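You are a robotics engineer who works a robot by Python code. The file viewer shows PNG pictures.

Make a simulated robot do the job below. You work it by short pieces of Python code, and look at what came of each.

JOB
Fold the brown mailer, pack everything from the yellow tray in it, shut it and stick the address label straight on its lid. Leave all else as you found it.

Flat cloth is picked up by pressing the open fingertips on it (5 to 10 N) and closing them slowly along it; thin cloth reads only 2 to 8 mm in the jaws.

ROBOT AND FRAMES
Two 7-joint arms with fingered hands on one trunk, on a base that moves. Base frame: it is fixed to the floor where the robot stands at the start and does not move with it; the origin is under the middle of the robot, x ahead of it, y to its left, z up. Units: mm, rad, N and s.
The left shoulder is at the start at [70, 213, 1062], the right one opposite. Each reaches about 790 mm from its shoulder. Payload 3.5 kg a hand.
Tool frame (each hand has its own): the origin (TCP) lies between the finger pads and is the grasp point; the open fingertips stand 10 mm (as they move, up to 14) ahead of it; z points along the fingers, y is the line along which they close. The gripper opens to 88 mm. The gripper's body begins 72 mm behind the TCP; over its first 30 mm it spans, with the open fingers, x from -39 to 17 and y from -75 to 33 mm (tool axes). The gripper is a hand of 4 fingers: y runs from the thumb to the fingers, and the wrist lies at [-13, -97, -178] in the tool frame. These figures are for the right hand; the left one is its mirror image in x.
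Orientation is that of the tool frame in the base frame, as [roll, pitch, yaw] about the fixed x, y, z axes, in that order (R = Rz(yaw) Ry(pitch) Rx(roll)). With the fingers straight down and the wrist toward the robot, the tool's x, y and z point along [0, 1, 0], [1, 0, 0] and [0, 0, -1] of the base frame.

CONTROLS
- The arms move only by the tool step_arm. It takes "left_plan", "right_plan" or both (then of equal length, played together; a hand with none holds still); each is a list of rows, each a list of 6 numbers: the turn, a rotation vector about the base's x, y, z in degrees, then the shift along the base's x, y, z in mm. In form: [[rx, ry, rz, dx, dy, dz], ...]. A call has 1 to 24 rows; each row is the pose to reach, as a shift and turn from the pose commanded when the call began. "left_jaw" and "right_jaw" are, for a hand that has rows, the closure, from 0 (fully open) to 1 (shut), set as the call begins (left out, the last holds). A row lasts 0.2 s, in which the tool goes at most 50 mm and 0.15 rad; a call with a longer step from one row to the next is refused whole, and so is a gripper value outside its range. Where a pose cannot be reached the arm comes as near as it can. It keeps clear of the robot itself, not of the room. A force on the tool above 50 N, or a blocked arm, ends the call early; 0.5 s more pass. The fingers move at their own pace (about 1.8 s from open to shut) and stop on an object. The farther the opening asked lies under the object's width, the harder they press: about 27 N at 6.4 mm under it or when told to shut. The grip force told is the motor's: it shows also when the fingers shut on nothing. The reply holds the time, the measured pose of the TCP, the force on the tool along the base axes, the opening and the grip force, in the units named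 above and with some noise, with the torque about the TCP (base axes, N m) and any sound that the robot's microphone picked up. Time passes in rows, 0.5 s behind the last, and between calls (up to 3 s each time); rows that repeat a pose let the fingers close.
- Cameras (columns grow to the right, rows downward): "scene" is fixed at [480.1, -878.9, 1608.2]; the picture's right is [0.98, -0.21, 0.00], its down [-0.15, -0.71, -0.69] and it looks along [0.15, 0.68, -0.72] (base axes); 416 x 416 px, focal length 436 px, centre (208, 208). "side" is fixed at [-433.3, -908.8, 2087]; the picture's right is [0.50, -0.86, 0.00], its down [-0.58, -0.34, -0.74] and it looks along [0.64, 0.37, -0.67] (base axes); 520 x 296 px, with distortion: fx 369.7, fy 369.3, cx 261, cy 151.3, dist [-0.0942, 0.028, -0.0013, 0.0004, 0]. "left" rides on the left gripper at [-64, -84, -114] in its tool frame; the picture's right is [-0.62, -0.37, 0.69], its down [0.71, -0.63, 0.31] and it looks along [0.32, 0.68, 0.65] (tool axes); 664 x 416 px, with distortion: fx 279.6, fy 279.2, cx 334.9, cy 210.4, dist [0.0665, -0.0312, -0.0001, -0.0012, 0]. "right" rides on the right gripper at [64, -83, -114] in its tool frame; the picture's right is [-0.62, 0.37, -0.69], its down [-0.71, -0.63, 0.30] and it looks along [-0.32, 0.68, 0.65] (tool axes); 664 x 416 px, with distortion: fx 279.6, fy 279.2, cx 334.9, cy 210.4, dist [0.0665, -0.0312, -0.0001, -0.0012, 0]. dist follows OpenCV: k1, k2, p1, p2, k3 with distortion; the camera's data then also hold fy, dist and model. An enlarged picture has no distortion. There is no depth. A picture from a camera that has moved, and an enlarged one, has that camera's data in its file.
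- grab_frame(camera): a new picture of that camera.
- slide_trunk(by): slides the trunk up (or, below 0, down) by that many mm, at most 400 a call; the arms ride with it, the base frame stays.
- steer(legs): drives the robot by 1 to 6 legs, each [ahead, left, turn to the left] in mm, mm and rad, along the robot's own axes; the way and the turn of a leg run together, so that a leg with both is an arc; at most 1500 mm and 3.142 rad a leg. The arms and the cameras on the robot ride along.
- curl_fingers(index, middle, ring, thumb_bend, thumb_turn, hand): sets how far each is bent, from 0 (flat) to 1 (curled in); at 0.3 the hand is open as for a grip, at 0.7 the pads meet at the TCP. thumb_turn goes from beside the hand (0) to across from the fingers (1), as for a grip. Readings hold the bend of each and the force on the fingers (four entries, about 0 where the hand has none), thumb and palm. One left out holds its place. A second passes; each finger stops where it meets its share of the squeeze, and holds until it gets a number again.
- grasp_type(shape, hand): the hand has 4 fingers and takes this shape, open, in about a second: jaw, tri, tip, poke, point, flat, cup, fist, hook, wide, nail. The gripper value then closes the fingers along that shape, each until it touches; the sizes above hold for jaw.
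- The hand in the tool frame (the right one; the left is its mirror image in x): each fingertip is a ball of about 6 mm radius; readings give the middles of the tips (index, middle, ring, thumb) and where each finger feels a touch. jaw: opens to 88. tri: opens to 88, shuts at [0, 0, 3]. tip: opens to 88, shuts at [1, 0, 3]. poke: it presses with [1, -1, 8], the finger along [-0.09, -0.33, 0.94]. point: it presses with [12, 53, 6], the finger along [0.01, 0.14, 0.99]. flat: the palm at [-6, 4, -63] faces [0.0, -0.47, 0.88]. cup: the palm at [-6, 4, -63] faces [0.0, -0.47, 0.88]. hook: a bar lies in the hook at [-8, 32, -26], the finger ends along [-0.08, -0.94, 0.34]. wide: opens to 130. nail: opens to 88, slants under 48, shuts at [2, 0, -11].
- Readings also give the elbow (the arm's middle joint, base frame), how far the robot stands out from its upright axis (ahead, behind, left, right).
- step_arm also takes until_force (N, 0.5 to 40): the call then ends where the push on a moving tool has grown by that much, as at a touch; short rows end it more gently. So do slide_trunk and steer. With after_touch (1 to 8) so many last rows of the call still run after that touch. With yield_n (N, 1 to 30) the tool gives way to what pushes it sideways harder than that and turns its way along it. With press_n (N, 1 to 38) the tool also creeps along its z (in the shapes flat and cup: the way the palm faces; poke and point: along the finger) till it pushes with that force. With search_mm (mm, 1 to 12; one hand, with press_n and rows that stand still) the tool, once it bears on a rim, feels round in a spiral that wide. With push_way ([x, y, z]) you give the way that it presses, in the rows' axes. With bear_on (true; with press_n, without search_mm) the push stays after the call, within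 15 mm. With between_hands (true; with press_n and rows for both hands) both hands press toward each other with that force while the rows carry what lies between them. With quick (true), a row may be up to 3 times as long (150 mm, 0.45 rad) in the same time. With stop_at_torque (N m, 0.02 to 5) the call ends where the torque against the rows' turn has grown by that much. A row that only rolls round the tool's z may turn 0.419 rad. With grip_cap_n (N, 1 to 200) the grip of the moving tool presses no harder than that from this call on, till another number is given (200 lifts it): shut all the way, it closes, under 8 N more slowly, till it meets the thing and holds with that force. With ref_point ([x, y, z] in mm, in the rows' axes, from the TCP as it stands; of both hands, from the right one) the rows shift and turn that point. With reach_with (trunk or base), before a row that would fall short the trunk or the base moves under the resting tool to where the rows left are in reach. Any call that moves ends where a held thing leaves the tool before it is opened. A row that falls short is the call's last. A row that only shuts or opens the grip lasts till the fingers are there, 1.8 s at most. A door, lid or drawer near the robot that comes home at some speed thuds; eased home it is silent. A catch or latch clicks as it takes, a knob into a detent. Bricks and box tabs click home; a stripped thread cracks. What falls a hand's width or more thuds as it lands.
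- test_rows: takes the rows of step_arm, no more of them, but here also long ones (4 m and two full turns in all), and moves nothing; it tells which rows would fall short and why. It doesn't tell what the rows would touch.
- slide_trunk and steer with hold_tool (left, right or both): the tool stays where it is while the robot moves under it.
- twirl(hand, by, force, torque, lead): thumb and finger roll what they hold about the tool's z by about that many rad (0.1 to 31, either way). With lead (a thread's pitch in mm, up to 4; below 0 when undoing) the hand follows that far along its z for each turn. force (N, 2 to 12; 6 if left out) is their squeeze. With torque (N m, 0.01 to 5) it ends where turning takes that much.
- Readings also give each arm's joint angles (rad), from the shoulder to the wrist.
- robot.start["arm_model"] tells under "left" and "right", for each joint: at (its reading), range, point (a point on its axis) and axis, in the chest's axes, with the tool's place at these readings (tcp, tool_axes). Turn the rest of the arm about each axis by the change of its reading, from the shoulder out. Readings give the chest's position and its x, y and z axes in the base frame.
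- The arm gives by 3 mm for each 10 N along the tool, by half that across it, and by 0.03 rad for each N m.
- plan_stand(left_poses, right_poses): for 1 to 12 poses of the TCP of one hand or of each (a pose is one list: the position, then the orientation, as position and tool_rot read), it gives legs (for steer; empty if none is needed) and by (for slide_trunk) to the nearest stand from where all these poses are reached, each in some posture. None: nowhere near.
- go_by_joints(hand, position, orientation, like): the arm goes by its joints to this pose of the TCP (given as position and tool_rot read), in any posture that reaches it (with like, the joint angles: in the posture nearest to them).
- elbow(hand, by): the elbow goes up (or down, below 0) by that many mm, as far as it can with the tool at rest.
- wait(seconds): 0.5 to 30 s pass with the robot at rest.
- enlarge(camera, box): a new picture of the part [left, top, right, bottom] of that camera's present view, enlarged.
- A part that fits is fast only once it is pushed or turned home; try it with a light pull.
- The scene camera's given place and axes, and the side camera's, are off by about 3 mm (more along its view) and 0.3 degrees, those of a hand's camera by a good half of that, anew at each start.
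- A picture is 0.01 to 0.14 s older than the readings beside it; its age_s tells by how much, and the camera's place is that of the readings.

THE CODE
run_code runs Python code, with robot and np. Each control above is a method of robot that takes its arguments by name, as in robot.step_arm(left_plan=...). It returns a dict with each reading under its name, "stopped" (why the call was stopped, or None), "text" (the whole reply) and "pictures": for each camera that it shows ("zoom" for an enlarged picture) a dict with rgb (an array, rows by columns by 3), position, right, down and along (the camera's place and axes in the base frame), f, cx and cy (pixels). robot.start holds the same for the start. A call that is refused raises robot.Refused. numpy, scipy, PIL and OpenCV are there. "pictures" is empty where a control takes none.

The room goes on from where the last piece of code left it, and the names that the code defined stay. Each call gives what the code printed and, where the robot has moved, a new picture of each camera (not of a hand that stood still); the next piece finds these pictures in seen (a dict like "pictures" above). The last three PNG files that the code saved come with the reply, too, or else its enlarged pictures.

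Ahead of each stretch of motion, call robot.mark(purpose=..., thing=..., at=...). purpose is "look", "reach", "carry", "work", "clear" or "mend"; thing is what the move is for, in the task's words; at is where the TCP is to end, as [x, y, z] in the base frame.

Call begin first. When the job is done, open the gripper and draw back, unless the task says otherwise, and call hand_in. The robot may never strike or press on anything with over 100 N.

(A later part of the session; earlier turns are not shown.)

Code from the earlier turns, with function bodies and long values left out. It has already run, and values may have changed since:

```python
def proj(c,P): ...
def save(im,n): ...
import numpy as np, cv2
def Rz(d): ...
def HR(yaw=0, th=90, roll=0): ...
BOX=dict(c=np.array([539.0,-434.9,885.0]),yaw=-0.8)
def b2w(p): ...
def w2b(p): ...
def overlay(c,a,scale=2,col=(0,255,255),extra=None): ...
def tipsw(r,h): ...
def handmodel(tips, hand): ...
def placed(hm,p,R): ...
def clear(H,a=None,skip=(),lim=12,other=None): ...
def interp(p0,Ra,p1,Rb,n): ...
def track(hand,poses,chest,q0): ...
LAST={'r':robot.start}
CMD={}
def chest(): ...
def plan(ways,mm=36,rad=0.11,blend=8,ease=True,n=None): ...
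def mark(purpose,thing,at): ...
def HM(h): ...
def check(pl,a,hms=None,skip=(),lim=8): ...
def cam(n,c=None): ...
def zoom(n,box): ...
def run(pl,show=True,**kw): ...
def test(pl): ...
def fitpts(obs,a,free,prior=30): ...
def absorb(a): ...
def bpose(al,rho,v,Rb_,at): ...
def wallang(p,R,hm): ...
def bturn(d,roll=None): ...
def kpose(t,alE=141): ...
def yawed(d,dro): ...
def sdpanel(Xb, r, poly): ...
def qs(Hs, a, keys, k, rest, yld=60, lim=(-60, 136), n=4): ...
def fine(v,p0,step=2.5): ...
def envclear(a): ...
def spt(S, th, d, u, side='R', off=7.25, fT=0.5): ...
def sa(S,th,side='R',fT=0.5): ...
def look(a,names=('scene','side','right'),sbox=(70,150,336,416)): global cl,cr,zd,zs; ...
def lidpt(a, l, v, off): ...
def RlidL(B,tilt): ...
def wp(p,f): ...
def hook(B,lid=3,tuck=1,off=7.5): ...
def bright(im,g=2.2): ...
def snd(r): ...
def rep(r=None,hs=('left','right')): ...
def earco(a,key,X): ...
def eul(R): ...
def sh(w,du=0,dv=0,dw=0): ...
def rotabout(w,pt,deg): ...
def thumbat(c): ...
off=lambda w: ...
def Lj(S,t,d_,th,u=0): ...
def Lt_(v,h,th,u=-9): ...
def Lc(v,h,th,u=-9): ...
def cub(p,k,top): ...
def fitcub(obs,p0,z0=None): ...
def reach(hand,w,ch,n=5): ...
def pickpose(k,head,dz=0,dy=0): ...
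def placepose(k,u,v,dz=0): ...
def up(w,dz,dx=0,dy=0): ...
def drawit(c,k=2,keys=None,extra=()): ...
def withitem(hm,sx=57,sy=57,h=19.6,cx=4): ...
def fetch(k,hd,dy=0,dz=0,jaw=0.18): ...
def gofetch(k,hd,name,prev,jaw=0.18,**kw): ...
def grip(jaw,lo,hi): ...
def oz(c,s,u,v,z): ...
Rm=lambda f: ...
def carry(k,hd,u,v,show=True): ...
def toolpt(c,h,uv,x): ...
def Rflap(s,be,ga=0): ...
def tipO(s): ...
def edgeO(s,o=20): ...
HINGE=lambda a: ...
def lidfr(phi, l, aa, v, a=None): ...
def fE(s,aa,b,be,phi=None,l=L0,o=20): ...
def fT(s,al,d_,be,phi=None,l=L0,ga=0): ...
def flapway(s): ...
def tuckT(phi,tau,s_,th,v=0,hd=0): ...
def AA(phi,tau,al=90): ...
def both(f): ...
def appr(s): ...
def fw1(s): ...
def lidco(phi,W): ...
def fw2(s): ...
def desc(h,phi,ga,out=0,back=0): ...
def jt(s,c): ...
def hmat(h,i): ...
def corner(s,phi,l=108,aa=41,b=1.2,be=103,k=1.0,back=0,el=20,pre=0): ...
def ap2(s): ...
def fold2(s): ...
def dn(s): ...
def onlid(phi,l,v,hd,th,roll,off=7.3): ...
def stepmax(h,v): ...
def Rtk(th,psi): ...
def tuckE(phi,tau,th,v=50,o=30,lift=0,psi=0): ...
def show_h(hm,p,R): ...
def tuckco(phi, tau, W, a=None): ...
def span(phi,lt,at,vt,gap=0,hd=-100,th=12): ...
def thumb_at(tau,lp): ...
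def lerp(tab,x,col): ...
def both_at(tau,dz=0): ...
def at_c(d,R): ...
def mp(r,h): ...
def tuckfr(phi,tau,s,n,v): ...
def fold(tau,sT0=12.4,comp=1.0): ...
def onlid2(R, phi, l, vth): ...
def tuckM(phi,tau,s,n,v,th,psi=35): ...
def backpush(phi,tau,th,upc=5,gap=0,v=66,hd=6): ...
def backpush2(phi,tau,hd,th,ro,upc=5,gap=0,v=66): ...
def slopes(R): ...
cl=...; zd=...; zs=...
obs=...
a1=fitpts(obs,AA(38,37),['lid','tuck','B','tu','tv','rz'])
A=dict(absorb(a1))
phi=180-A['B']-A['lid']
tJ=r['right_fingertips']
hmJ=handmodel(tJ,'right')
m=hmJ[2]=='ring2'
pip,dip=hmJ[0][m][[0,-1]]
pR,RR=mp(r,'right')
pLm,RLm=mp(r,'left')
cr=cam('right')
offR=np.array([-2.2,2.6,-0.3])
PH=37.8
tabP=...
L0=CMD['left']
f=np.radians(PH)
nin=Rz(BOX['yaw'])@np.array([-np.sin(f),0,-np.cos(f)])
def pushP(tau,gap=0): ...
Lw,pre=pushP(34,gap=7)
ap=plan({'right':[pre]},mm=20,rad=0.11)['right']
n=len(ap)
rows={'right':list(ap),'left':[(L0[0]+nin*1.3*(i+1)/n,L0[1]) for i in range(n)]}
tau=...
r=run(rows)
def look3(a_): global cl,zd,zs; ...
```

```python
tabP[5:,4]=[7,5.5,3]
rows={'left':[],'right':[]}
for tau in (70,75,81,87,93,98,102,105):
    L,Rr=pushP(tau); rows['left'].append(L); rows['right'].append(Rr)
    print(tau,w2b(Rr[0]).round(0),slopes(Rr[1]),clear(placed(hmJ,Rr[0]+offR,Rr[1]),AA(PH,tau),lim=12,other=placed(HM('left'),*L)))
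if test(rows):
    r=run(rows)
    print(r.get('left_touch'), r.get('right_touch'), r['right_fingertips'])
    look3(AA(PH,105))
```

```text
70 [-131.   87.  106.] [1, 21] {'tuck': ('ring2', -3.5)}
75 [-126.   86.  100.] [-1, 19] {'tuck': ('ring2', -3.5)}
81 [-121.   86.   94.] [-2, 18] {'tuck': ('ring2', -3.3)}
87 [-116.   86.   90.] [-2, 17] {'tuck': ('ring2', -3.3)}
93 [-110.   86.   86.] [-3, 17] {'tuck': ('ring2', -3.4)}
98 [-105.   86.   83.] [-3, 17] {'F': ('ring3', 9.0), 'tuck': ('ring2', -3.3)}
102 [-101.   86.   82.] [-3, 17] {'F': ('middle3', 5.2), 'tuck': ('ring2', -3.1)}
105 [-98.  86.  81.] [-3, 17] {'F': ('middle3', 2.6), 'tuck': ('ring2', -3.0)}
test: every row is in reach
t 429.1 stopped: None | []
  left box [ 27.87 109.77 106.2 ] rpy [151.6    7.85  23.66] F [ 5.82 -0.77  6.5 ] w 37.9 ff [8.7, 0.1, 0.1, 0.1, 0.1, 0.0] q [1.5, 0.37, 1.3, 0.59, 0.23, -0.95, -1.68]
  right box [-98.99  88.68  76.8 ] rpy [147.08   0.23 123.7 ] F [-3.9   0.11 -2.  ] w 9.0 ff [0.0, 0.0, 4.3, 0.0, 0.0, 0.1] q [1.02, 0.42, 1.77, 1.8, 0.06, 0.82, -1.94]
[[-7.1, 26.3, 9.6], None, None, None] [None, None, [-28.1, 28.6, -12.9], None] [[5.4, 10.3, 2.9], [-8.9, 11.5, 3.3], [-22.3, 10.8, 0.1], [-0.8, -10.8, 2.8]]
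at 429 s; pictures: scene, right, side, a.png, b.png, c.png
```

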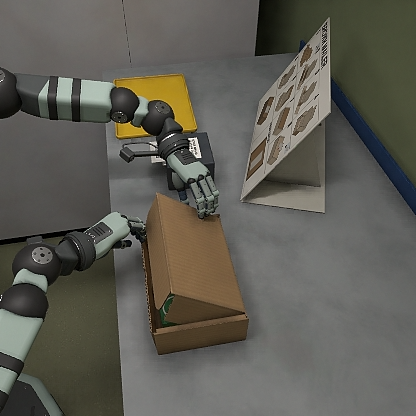

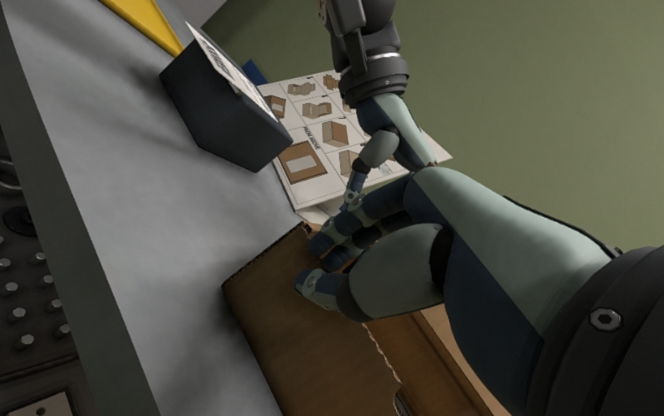

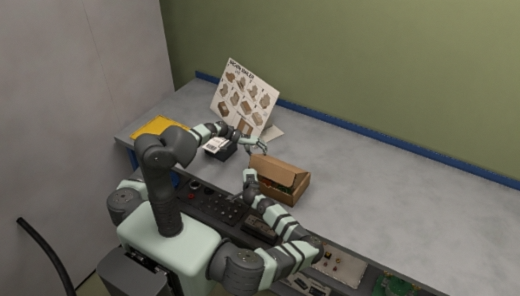

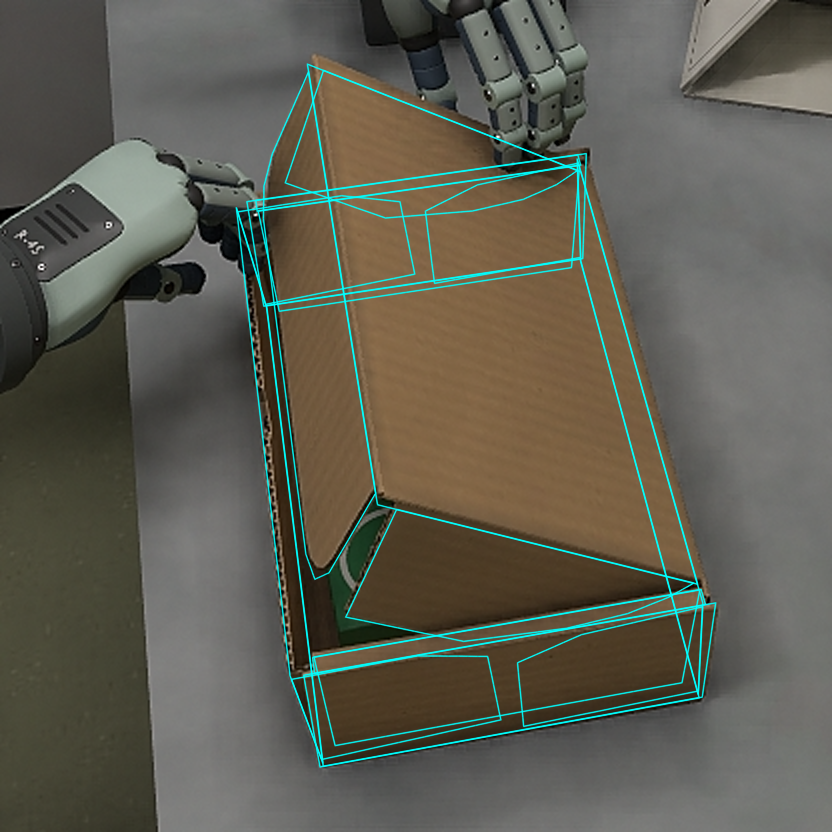

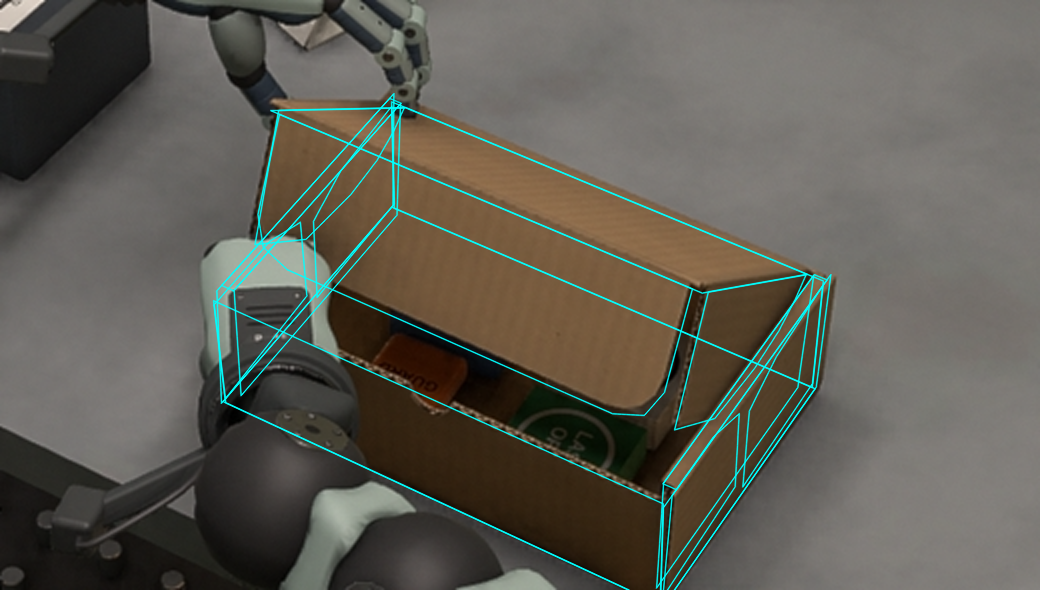

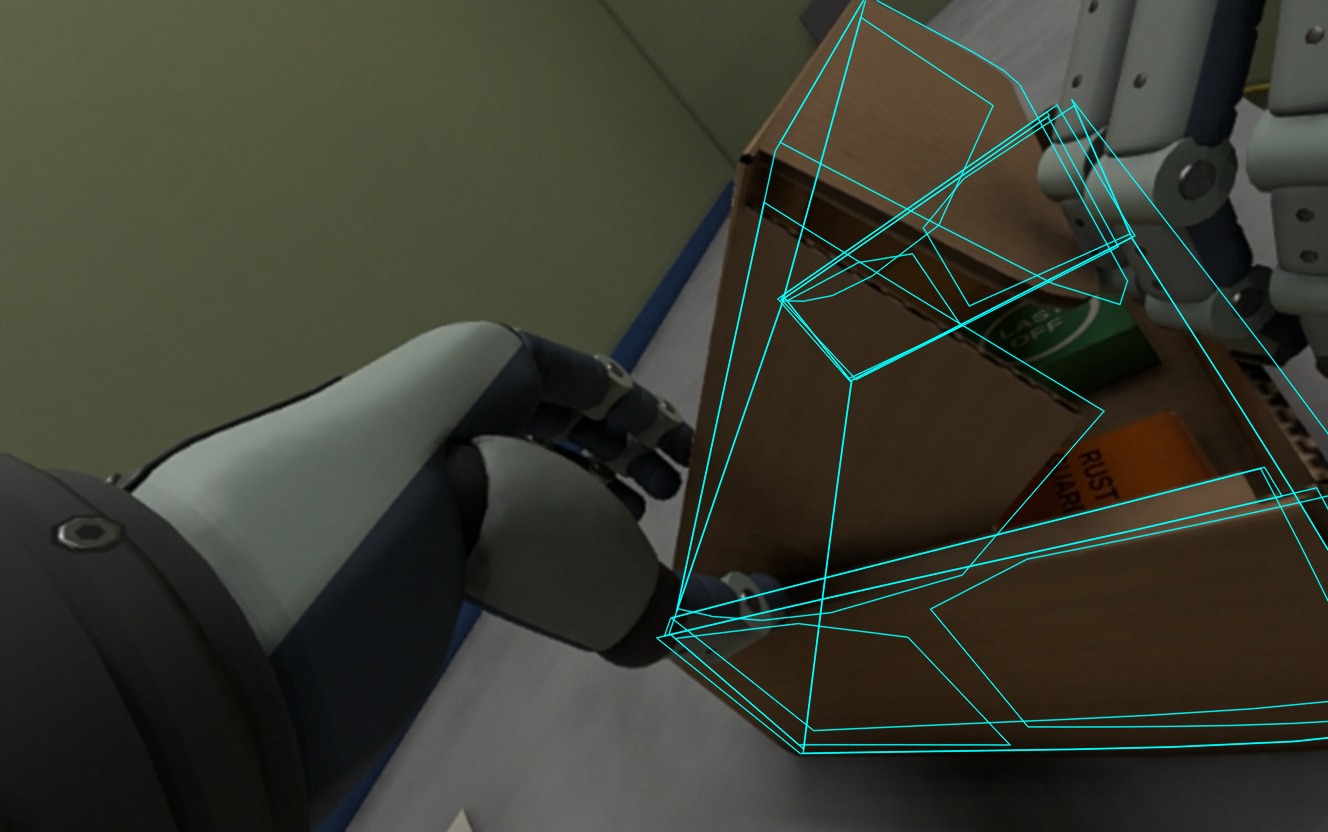

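```python
L1=CMD['left']; R1=CMD['right']
def dl(ph,l=55,l2=None): return b2w(lidfr(ph,l2 or l,-7.3,87))-b2w(lidfr(38.8,l,-7.3,87))
ev=Rz(BOX['yaw'])@np.array([0,1,0.]); eu=Rz(BOX['yaw'])@np.array([1,0,0.]); ez=np.array([0,0,1.])
phs=[37.3,35,32.5,30,27.5,25,23,22]
rows={'left':[(L1[0]+dl(p)+ev*2*(38.8-p)/16.8,L1[1]) for p in phs],
      'right':[(R1[0]+ez*dz+eu*du_,R1[1]) for dz,du_ in zip([1.5,2.5,3,3,3,3,3,3],[0,0,0,0,0,-0.3,-0.8,-1])]}
print(clear(placed(HM('left'),rows['left'][-1][0]+np.array([0,0,2.5]),L1[1]),AA(22,104),lim=8))
if test(rows):
    mark('work','lid of the brown mailer (lower it, tuck flap inside the front wall)',rows['left'][-1][0])
    r=run(rows)
    print(r.get('left_touch'), r.get('right_touch'))
    look3(AA(22.5,104))
```

```text
{'lid': ('index3', -0.4), 'SL': ('thumb3', 5.4), 'TL': ('thumb3', 5.4)}
test: every row is in reach
t 431.2 stopped: None | []
  left box [ 17.54 110.73  94.4 ] rpy [151.6    7.85  23.66] F [ 6.22 -0.96  6.5 ] w 37.6 ff [8.0, 0.0, 0.1, 0.0, 0.0, 0.0] q [1.48, 0.43, 1.32, 0.72, 0.22, -0.88, -1.7]
  right box [-101.65   87.22   82.6 ] rpy [146.91   0.23 123.59] F [-4.41  0.3  -1.1 ] w 9.0 ff [0.0, 0.0, 4.1, 0.0, 0.0, 0.0] q [1.02, 0.43, 1.77, 1.81, 0.07, 0.83, -1.94]
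[[-7.7, 26.1, 9.2], None, None, None] [None, None, [-28.4, 25.3, -4.1], None]
at 431 s; pictures: scene, right, left, side, a.png, b.png, c.png
```

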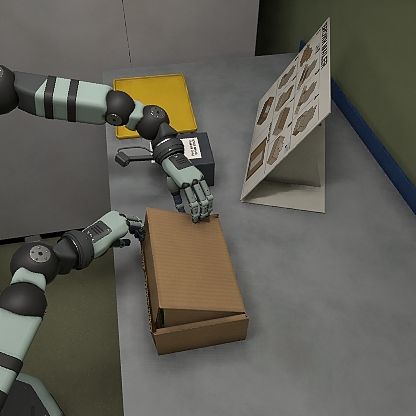

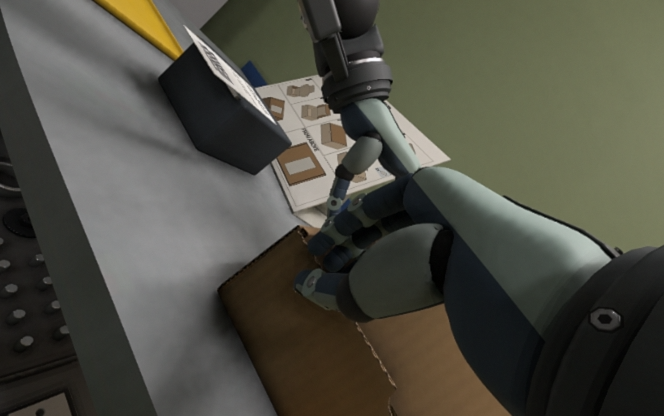

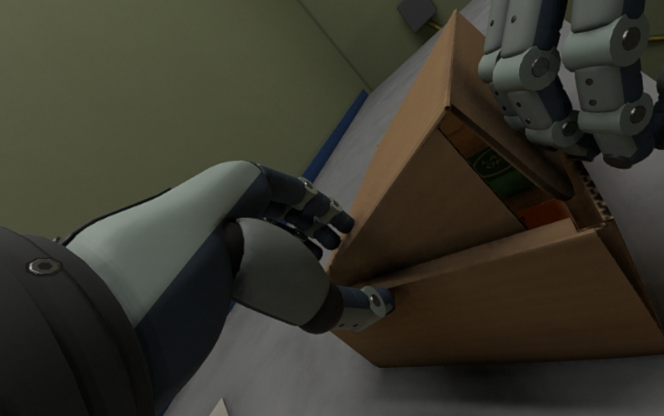

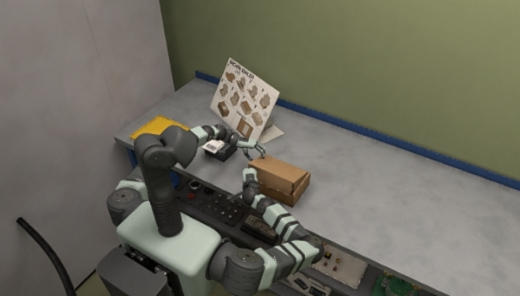

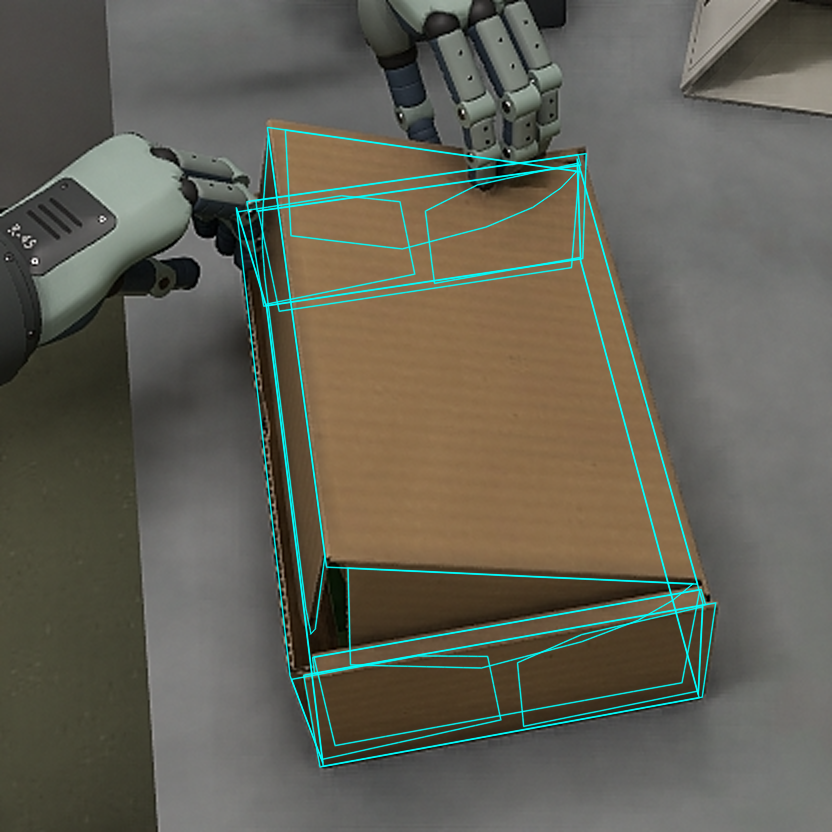

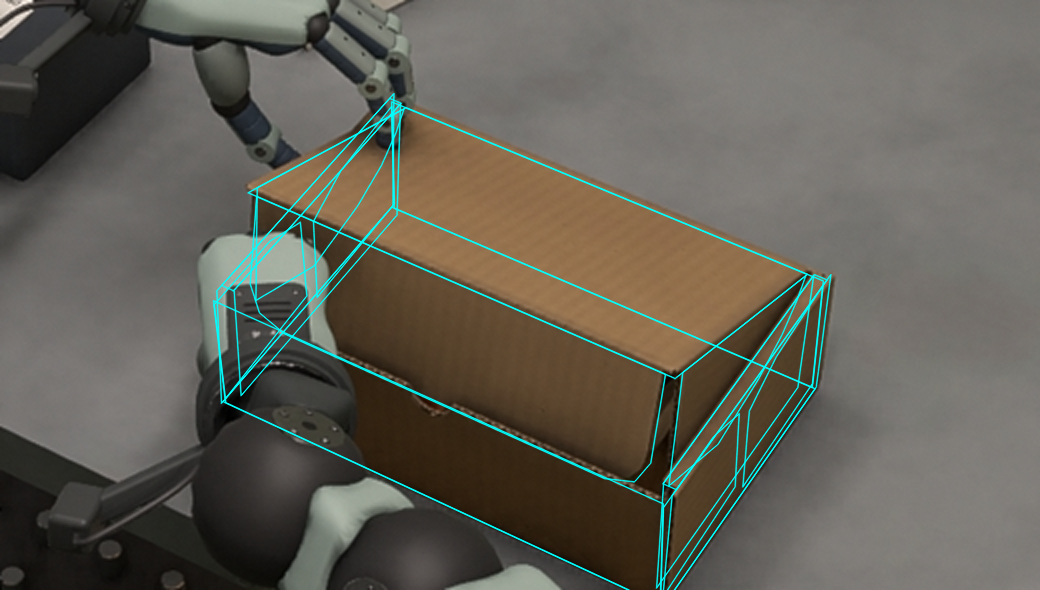

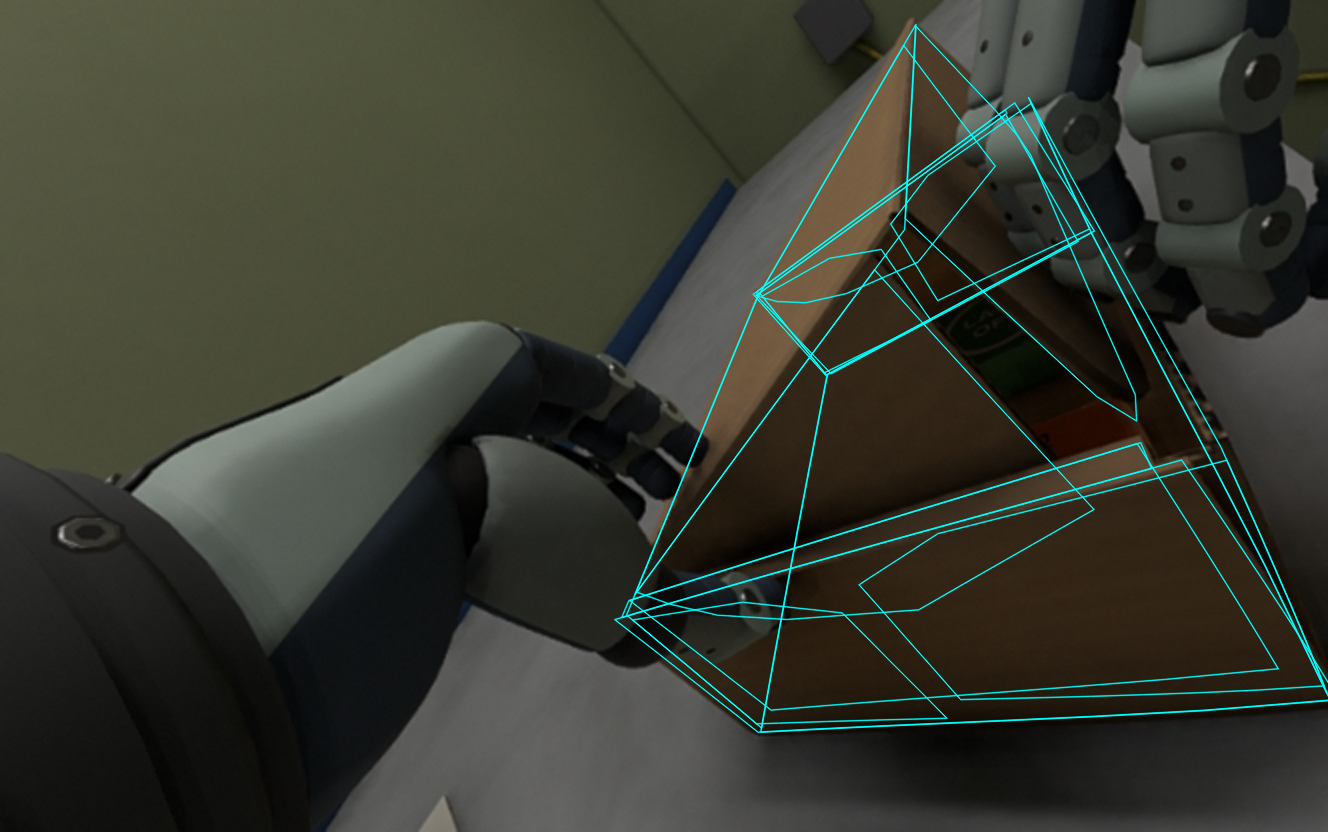

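```python
r=LAST['r']; thR=np.array(r['right_fingertips'][3]); Rr_=CMD['right'][1]
R2=CMD['right']
Rp=Rz(BOX['yaw'])@HR(25,60,0)
w3=(b2w(lidfr(13,133,-17,0))-Rp@thR-offR,Rp)
ways=[(R2[0]+eu*-1.5,Rr_),(R2[0]+eu*-14+ez*8,Rr_),(R2[0]+eu*-8+ez*48-ev*25,Rr_),w3]
rr=[(R2[0],Rr_),(R2[0]-eu*1.0,Rr_),(R2[0]-eu*5+ez*1,Rr_)]
keep=dict(CMD); CMD['right']=rr[-1]
rr+=plan({'right':ways[1:]},mm=24,rad=0.1,blend=8)['right']; CMD.update(keep)
n=len(rr)
phs=np.interp(np.arange(n),[0,1,2,3,5,n],[20,18,17,16,14.5,14.5])
rows={'left':[(L1[0]+dl(p)+ev*2,L1[1]) for p in phs],'right':rr}
for i in range(n): print(i,w2b(rr[i][0]).round(0),clear(placed(hmJ,rr[i][0]+offR,rr[i][1]),AA(phs[i]-1,100),lim=6,other=placed(HM('left'),*rows['left'][i])))
check(rows,AA(14,100),hms={'right':hmJ},lim=-50)
if test(rows):
    mark('work','lid of the brown mailer (shut it)',w3[0])
    r=run(rows)
    print(r.get('left_touch'), r.get('right_touch'))
    look3(AA(12,98))
```

```text
0 [-99.  86.  84.] {'F': ('middle3', 5.8), 'lid': ('ring1', 2.1), 'tuck': ('ring2', -1.9)}
1 [-100.   86.   84.] {'lid': ('ring2', 1.4), 'tuck': ('ring2', -1.1)}
2 [-104.   86.   85.] {'lid': ('ring2', 4.5), 'tuck': ('ring2', 2.8)}
3 [-111.   81.   99.] {}
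4 [-109.   69.  119.] {}
5 [-95.  50. 131.] {}
6 [-74.  30. 130.] {}
7 [-57.  14. 129.] {}
8 [-43.   2. 128.] {}
left 9 rows; ik err 0.0 margin 0.66 q end [ 1.47  0.43  1.27  0.72  0.15 -0.88 -1.65]
right 9 rows; ik err 0.0 margin 0.60 q end [ 1.24  0.57  1.81  1.78  0.42  0.81 -1.53]
test: every row is in reach
t 433.5 stopped: None | []
  left box [ 12.33 111.11  87.3 ] rpy [151.72   7.96  23.26] F [-0.92  0.88  6.  ] w 36.5 ff [5.6, 0.1, 0.0, 0.0, 0.0, 0.1] q [1.47, 0.44, 1.32, 0.73, 0.22, -0.88, -1.7]
  right box [-45.13   3.18 129.  ] rpy [149.71   0.06 113.73] F [-0.1  0.1 -0.6] w 9.1 ff [0.0, 0.0, 0.0, 0.1, 0.0, 0.1] q [1.08, 0.53, 2.01, 1.79, 0.45, 0.86, -1.69]
[[-7.9, 23.4, 10.4], None, None, None] None
at 433 s; pictures: scene, right, left, side, a.png, b.png, c.png
```

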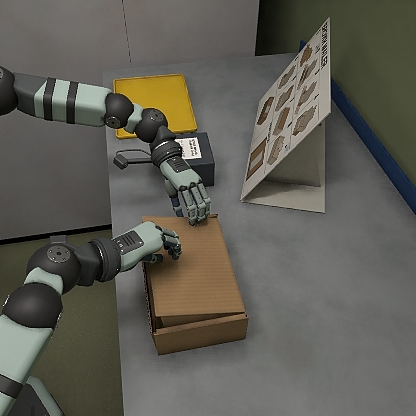

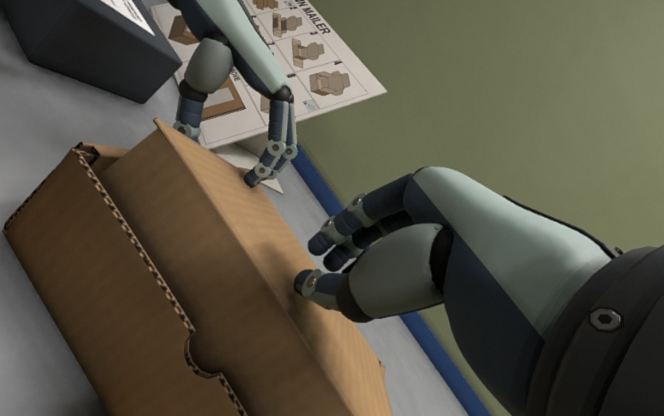

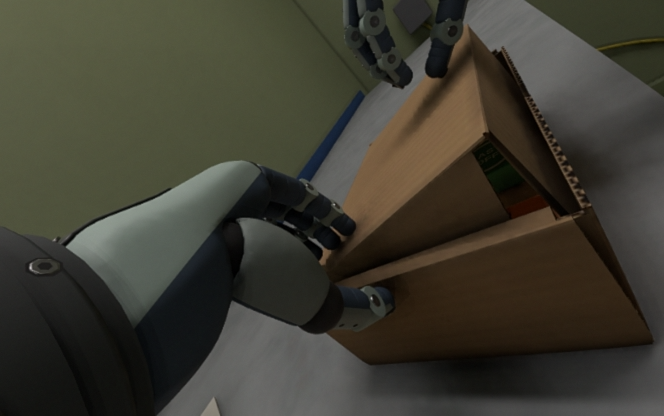

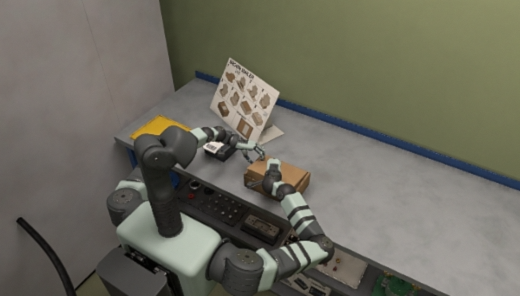

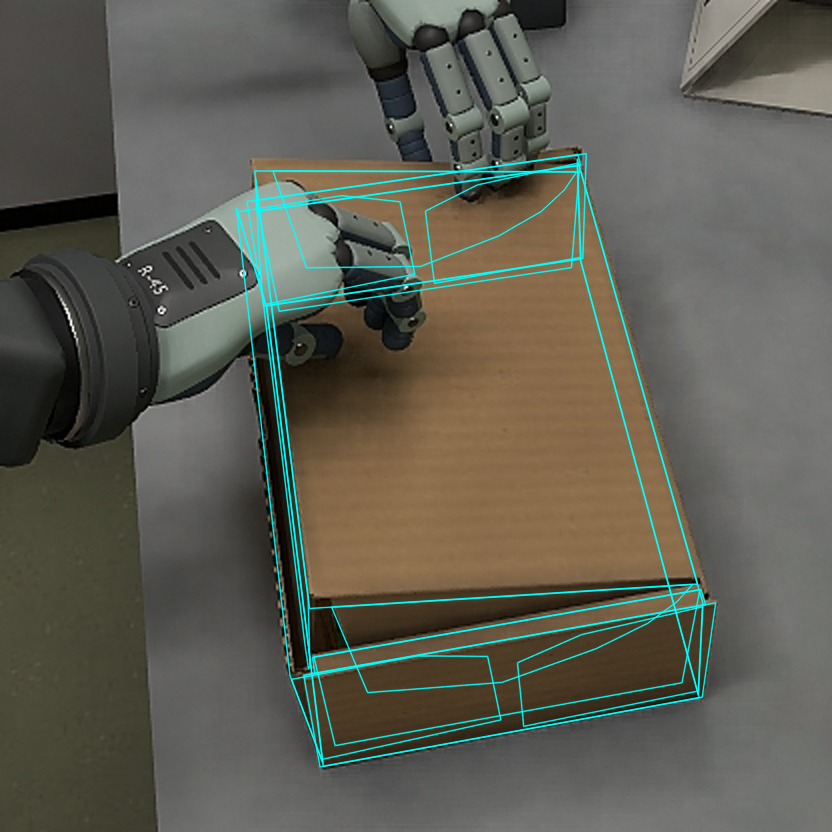

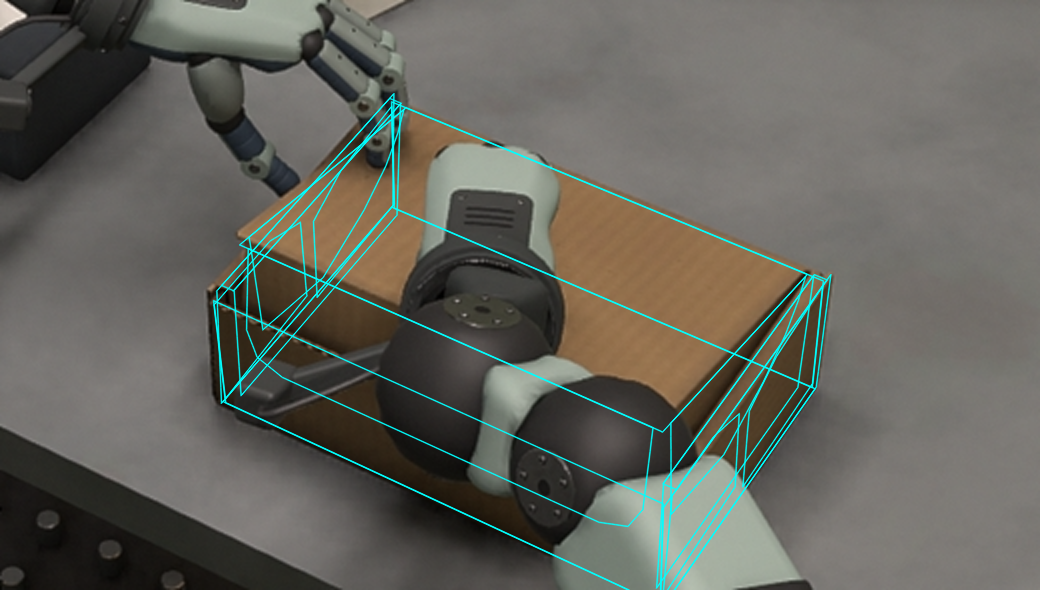

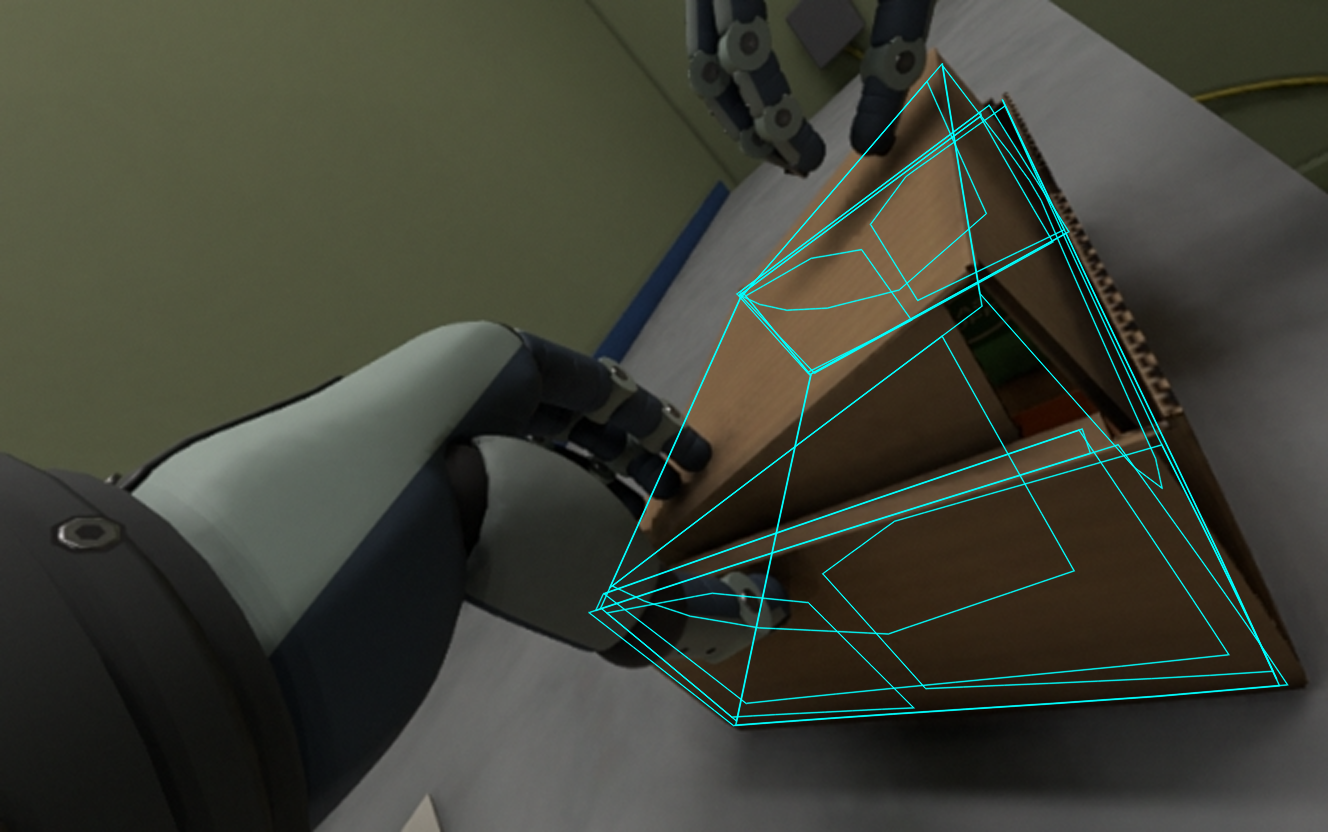

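```python
def thp(ph,l=133,off=7.7): return (b2w(lidfr(ph,l,-off,0))-Rp@thR-offR,Rp)
rows={'right':[thp(p) for p in (14.5,12.5,10.5,8.5,6.5,4.5,3,1.5,0,-1.2,-2.4,-3.6,-4.8,-6)]}
print([w2b(x[0]+offR+Rp@thR).round(0).tolist() for x in rows['right']])
if test(rows):
    mark('work','lid of the brown mailer (press it home)',rows['right'][-3][0])
    r=run(rows,until_force=11)
    print(r['text'][:400]); print(r.get('left_touch'), r.get('right_touch'), [w2b(t).round(1) for t in tipsw(r,'right')])
    look3(AA(0,90))
```

```text
[[-53.0, -0.0, 114.0], [-55.0, 0.0, 110.0], [-56.0, 0.0, 106.0], [-57.0, -0.0, 101.0], [-58.0, 0.0, 96.0], [-59.0, -0.0, 92.0], [-59.0, -0.0, 88.0], [-59.0, 0.0, 85.0], [-60.0, -0.0, 81.0], [-60.0, -0.0, 79.0], [-60.0, 0.0, 76.0], [-60.0, -0.0, 73.0], [-60.0, 0.0, 70.0], [-60.0, -0.0, 67.0]]
test: every row is in reach
t 436.7 stopped: stopped in row 14 (right hand): the force on the tool changed by as much as was asked; the commanded pose now lies on the row's line, as far along as the tool got | []
  left box [ 11.43 111.19  82.5 ] rpy [152.23   8.19  23.38] F [-0.02  0.7  -0.1 ] w 37.3 ff [0.1, 0.0, 0.0, 0.0, 0.0, 0.0] q [1.47, 0.44, 1.31, 0.73, 0.22, -0.88, -1.7]
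  right box [-52.84   3.31  88.4 ] rpy [149.71  -0.06 113.9 ] F [-0.14  1.6   4.1 ] w 7.3 ff [0.0, 0.1, 0.0, 0.1, 3.8, 0.0] q [1.03, 0.56, 1.9, 1.79, 0.24, 0.84, -1.79]
clock: 436.7
left_position: [567.9, -306.0, 963.5]
left_tool_rot: [2.657, 0.143, 0.408]
left_ft_force: [0.0, 0.7, -0.1]
left_wrist_torque: [0.02, -0.02, 0.01]
left_gripper_width: 37.3
left_grasp_force: 0.0
left_shape: jaw
left_bend: [0.53, 0.53, 0.52, 0.54, 1.0]
left_finger forces: [0.1, 0.0, 0.0, 0.0, 0.0, 0.0]
left_fingertips: [[-5.6, 24.8, 2.4], [8.9, 24.7, 2.5], [23.0, 25.8, 0.6], [0.0, -25.8,
None [None, None, None, [2.6, -13.4, 10.0]] [array([-45.8,  12.6,  91.1]), array([-38.6,   0.2,  91.3]), array([-34.2, -13.9,  93.3]), array([-58.7,   0.3,  80.8])]
at 437 s; pictures: scene, right, left, side, a.png, b.png, c.png
```

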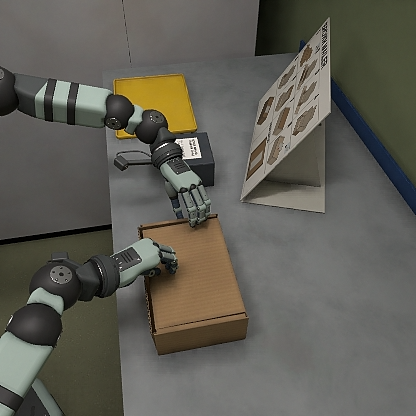

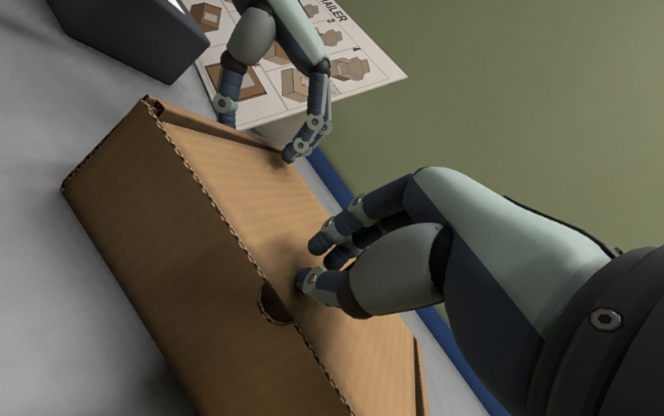

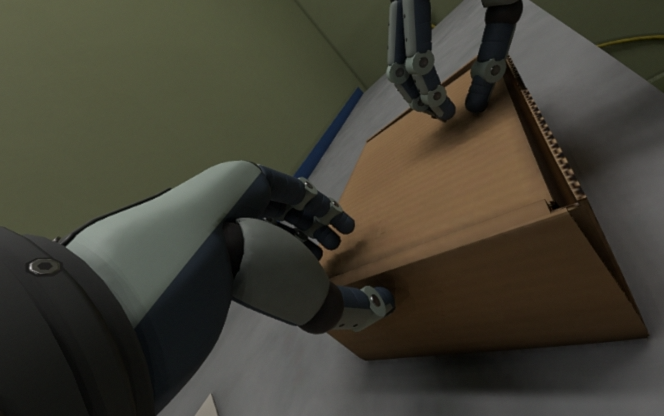

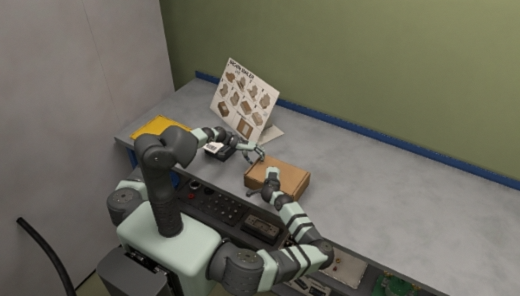

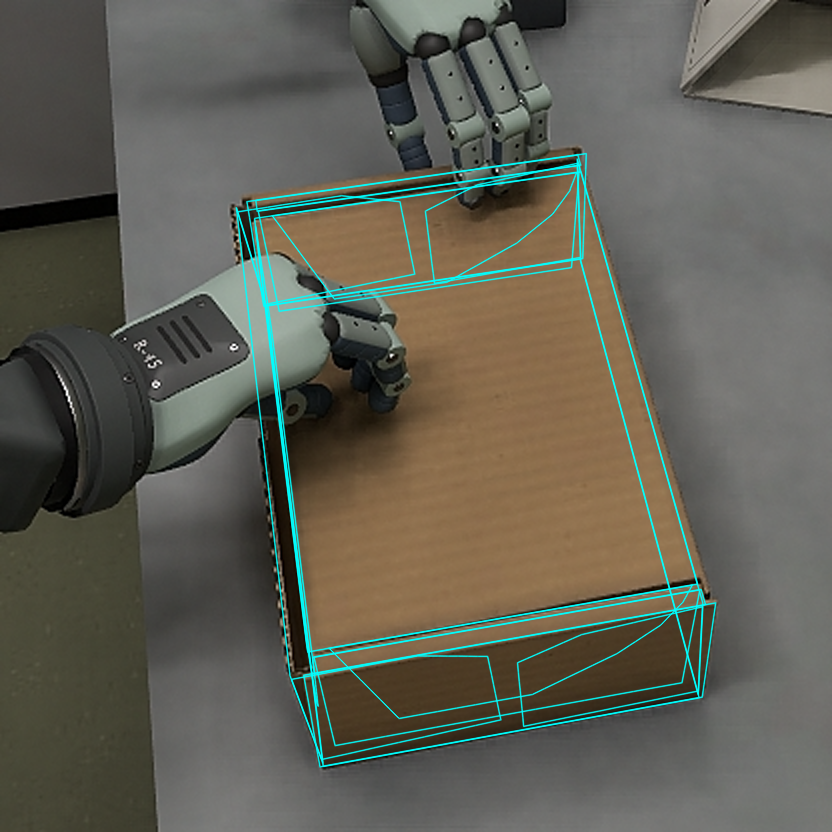

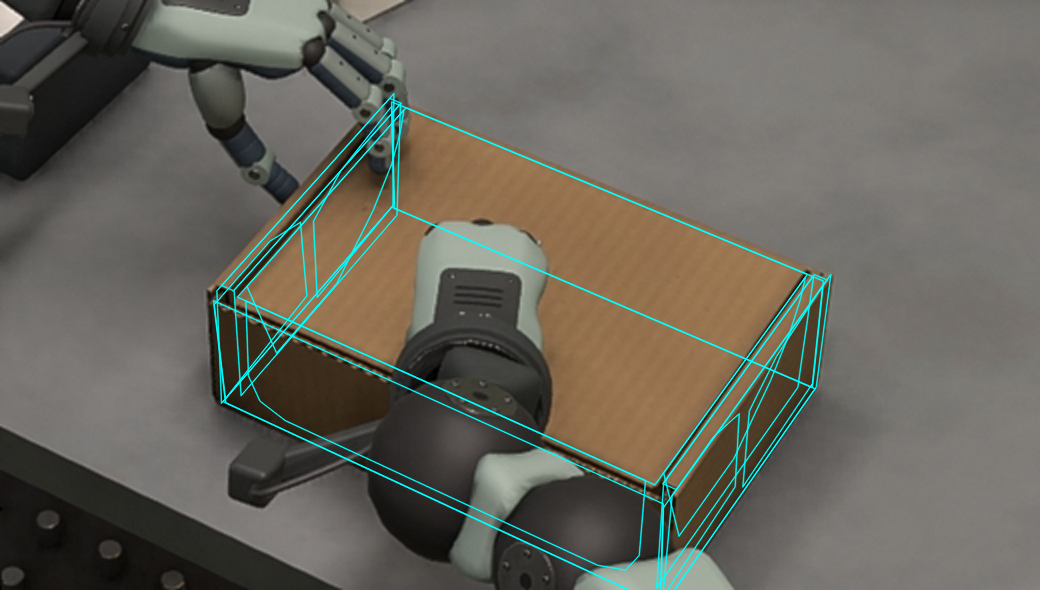

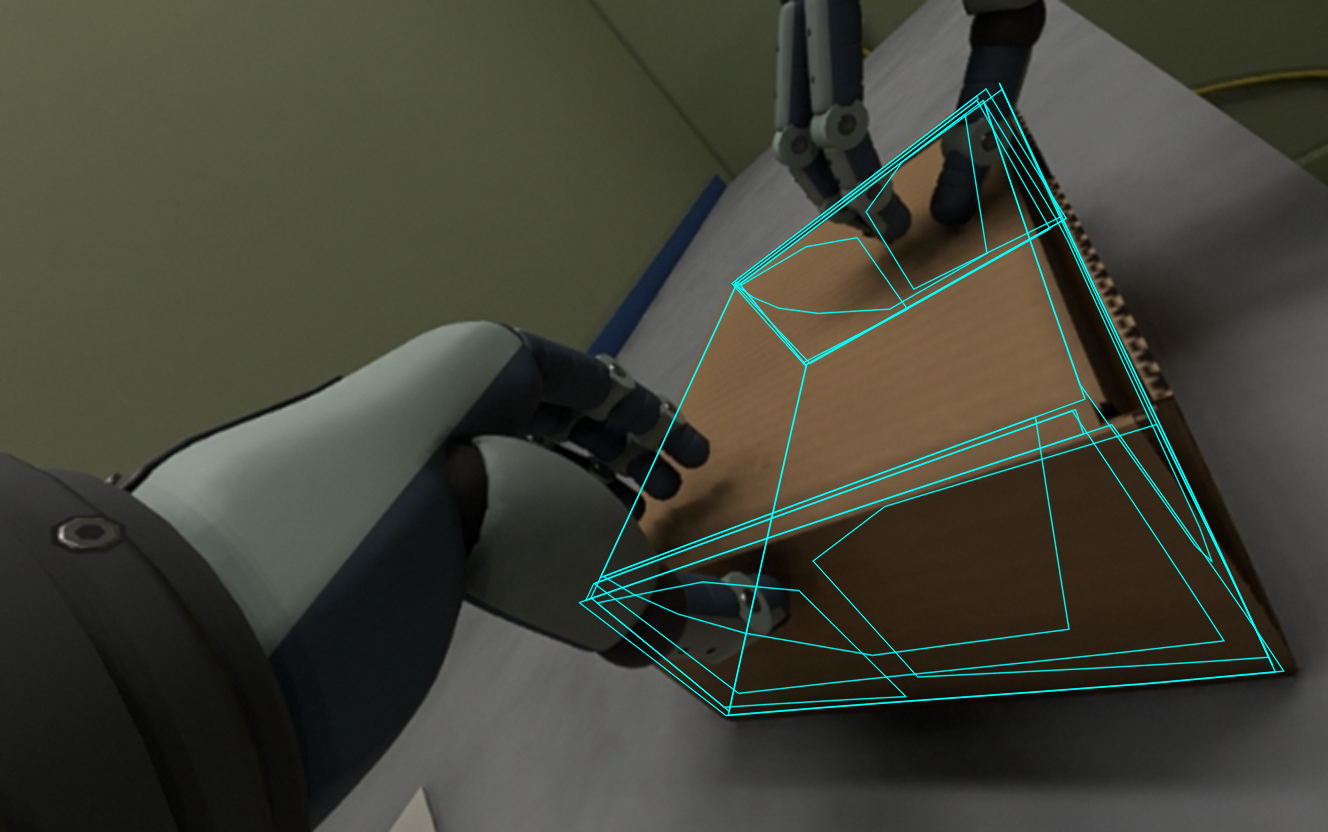

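```python
r=LAST['r']; q0=r['left_joint angles']; ch=chest()
q=proj(cam('scene'),np.array([585,-78,950.]))[0]; z1=zoom('scene',[q[0]-42,q[1]-42,q[0]+42,q[1]+42])
import PIL.Image as I
def sv(c,f,s=2): I.fromarray(c['rgb']).resize((c['rgb'].shape[1]*s,c['rgb'].shape[0]*s),I.LANCZOS).save(f)
sv(z1,'a.png')
q=proj(cam('side'),np.array([585,-78,950.]))[0]; z2=zoom('side',[q[0]-44,q[1]-25,q[0]+44,q[1]+25]); sv(z2,'b.png')
for off in (0,-10,-20,-30):
  for th in (16,22):
    pre=(np.array([480,-76-0.9*off,958.]),HR(-3.5+off,th)); g=(np.array([535,-74,954.]),HR(-3.5+off,th))
    pc=(np.array([509,-416,981.]),HR(-1.3+off,15))
    path=interp(*CMD['left'],np.array([480,-200,1000.]),HR(-35,40),6)+interp(np.array([480,-200,1000.]),HR(-35,40),*pre,5)+interp(*pre,*g,2)+interp(*g,g[0]+np.array([-30,-20,50]),g[1],2)+interp(g[0]+np.array([-30,-20,50]),g[1],*pc,8)
    o=track('left',path,ch,q0)
    print(off,th,'pick %.2f'%min(x[3] for x in o[9:14]),o[12][0].round(2),'place %.2f'%o[-1][3],o[-1][0].round(2),'err %.1f'%max(x[1] for x in o))
```

```text
0 16 pick 0.15 [ 0.77  0.84  1.55  1.2  -1.19  0.09 -1.87] place 0.11 [ 0.71  0.06  1.63  1.2  -1.35  0.26 -2.67] err 0.0
0 22 pick 0.25 [ 0.84  0.93  1.48  1.34 -1.09  0.18 -1.89] place 0.09 [ 0.73  0.06  1.59  1.19 -1.37  0.29 -2.66] err 0.0
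-10 16 pick 0.22 [ 0.78  0.86  1.55  1.09 -1.14 -0.12 -1.69] place 0.22 [ 0.77  0.21  1.54  1.31 -1.25  0.26 -2.52] err 0.0
-10 22 pick 0.34 [ 0.86  0.95  1.48  1.24 -1.03 -0.04 -1.73] place 0.20 [ 0.79  0.21  1.51  1.3  -1.27  0.28 -2.5 ] err 0.0
-20 16 pick 0.25 [ 0.77  0.81  1.62  0.89 -1.12 -0.38 -1.5 ] place 0.33 [ 0.84  0.32  1.48  1.36 -1.14  0.19 -2.34] err 0.0
-20 22 pick 0.38 [ 0.86  0.93  1.52  1.07 -1.   -0.29 -1.57] place 0.31 [ 0.85  0.32  1.46  1.35 -1.15  0.2  -2.33] err 0.0
-30 16 pick 0.23 [ 0.74  0.65  1.88  0.54 -1.09 -0.82 -1.33] place 0.40 [ 0.93  0.39  1.38  1.34 -1.07  0.09 -2.13] err 0.0
-30 22 pick 0.37 [ 0.83  0.83  1.64  0.8  -1.   -0.62 -1.4 ] place 0.42 [ 0.91  0.39  1.41  1.35 -1.05  0.08 -2.14] err 0.0
at 437 s; pictures: a.png, b.png
```

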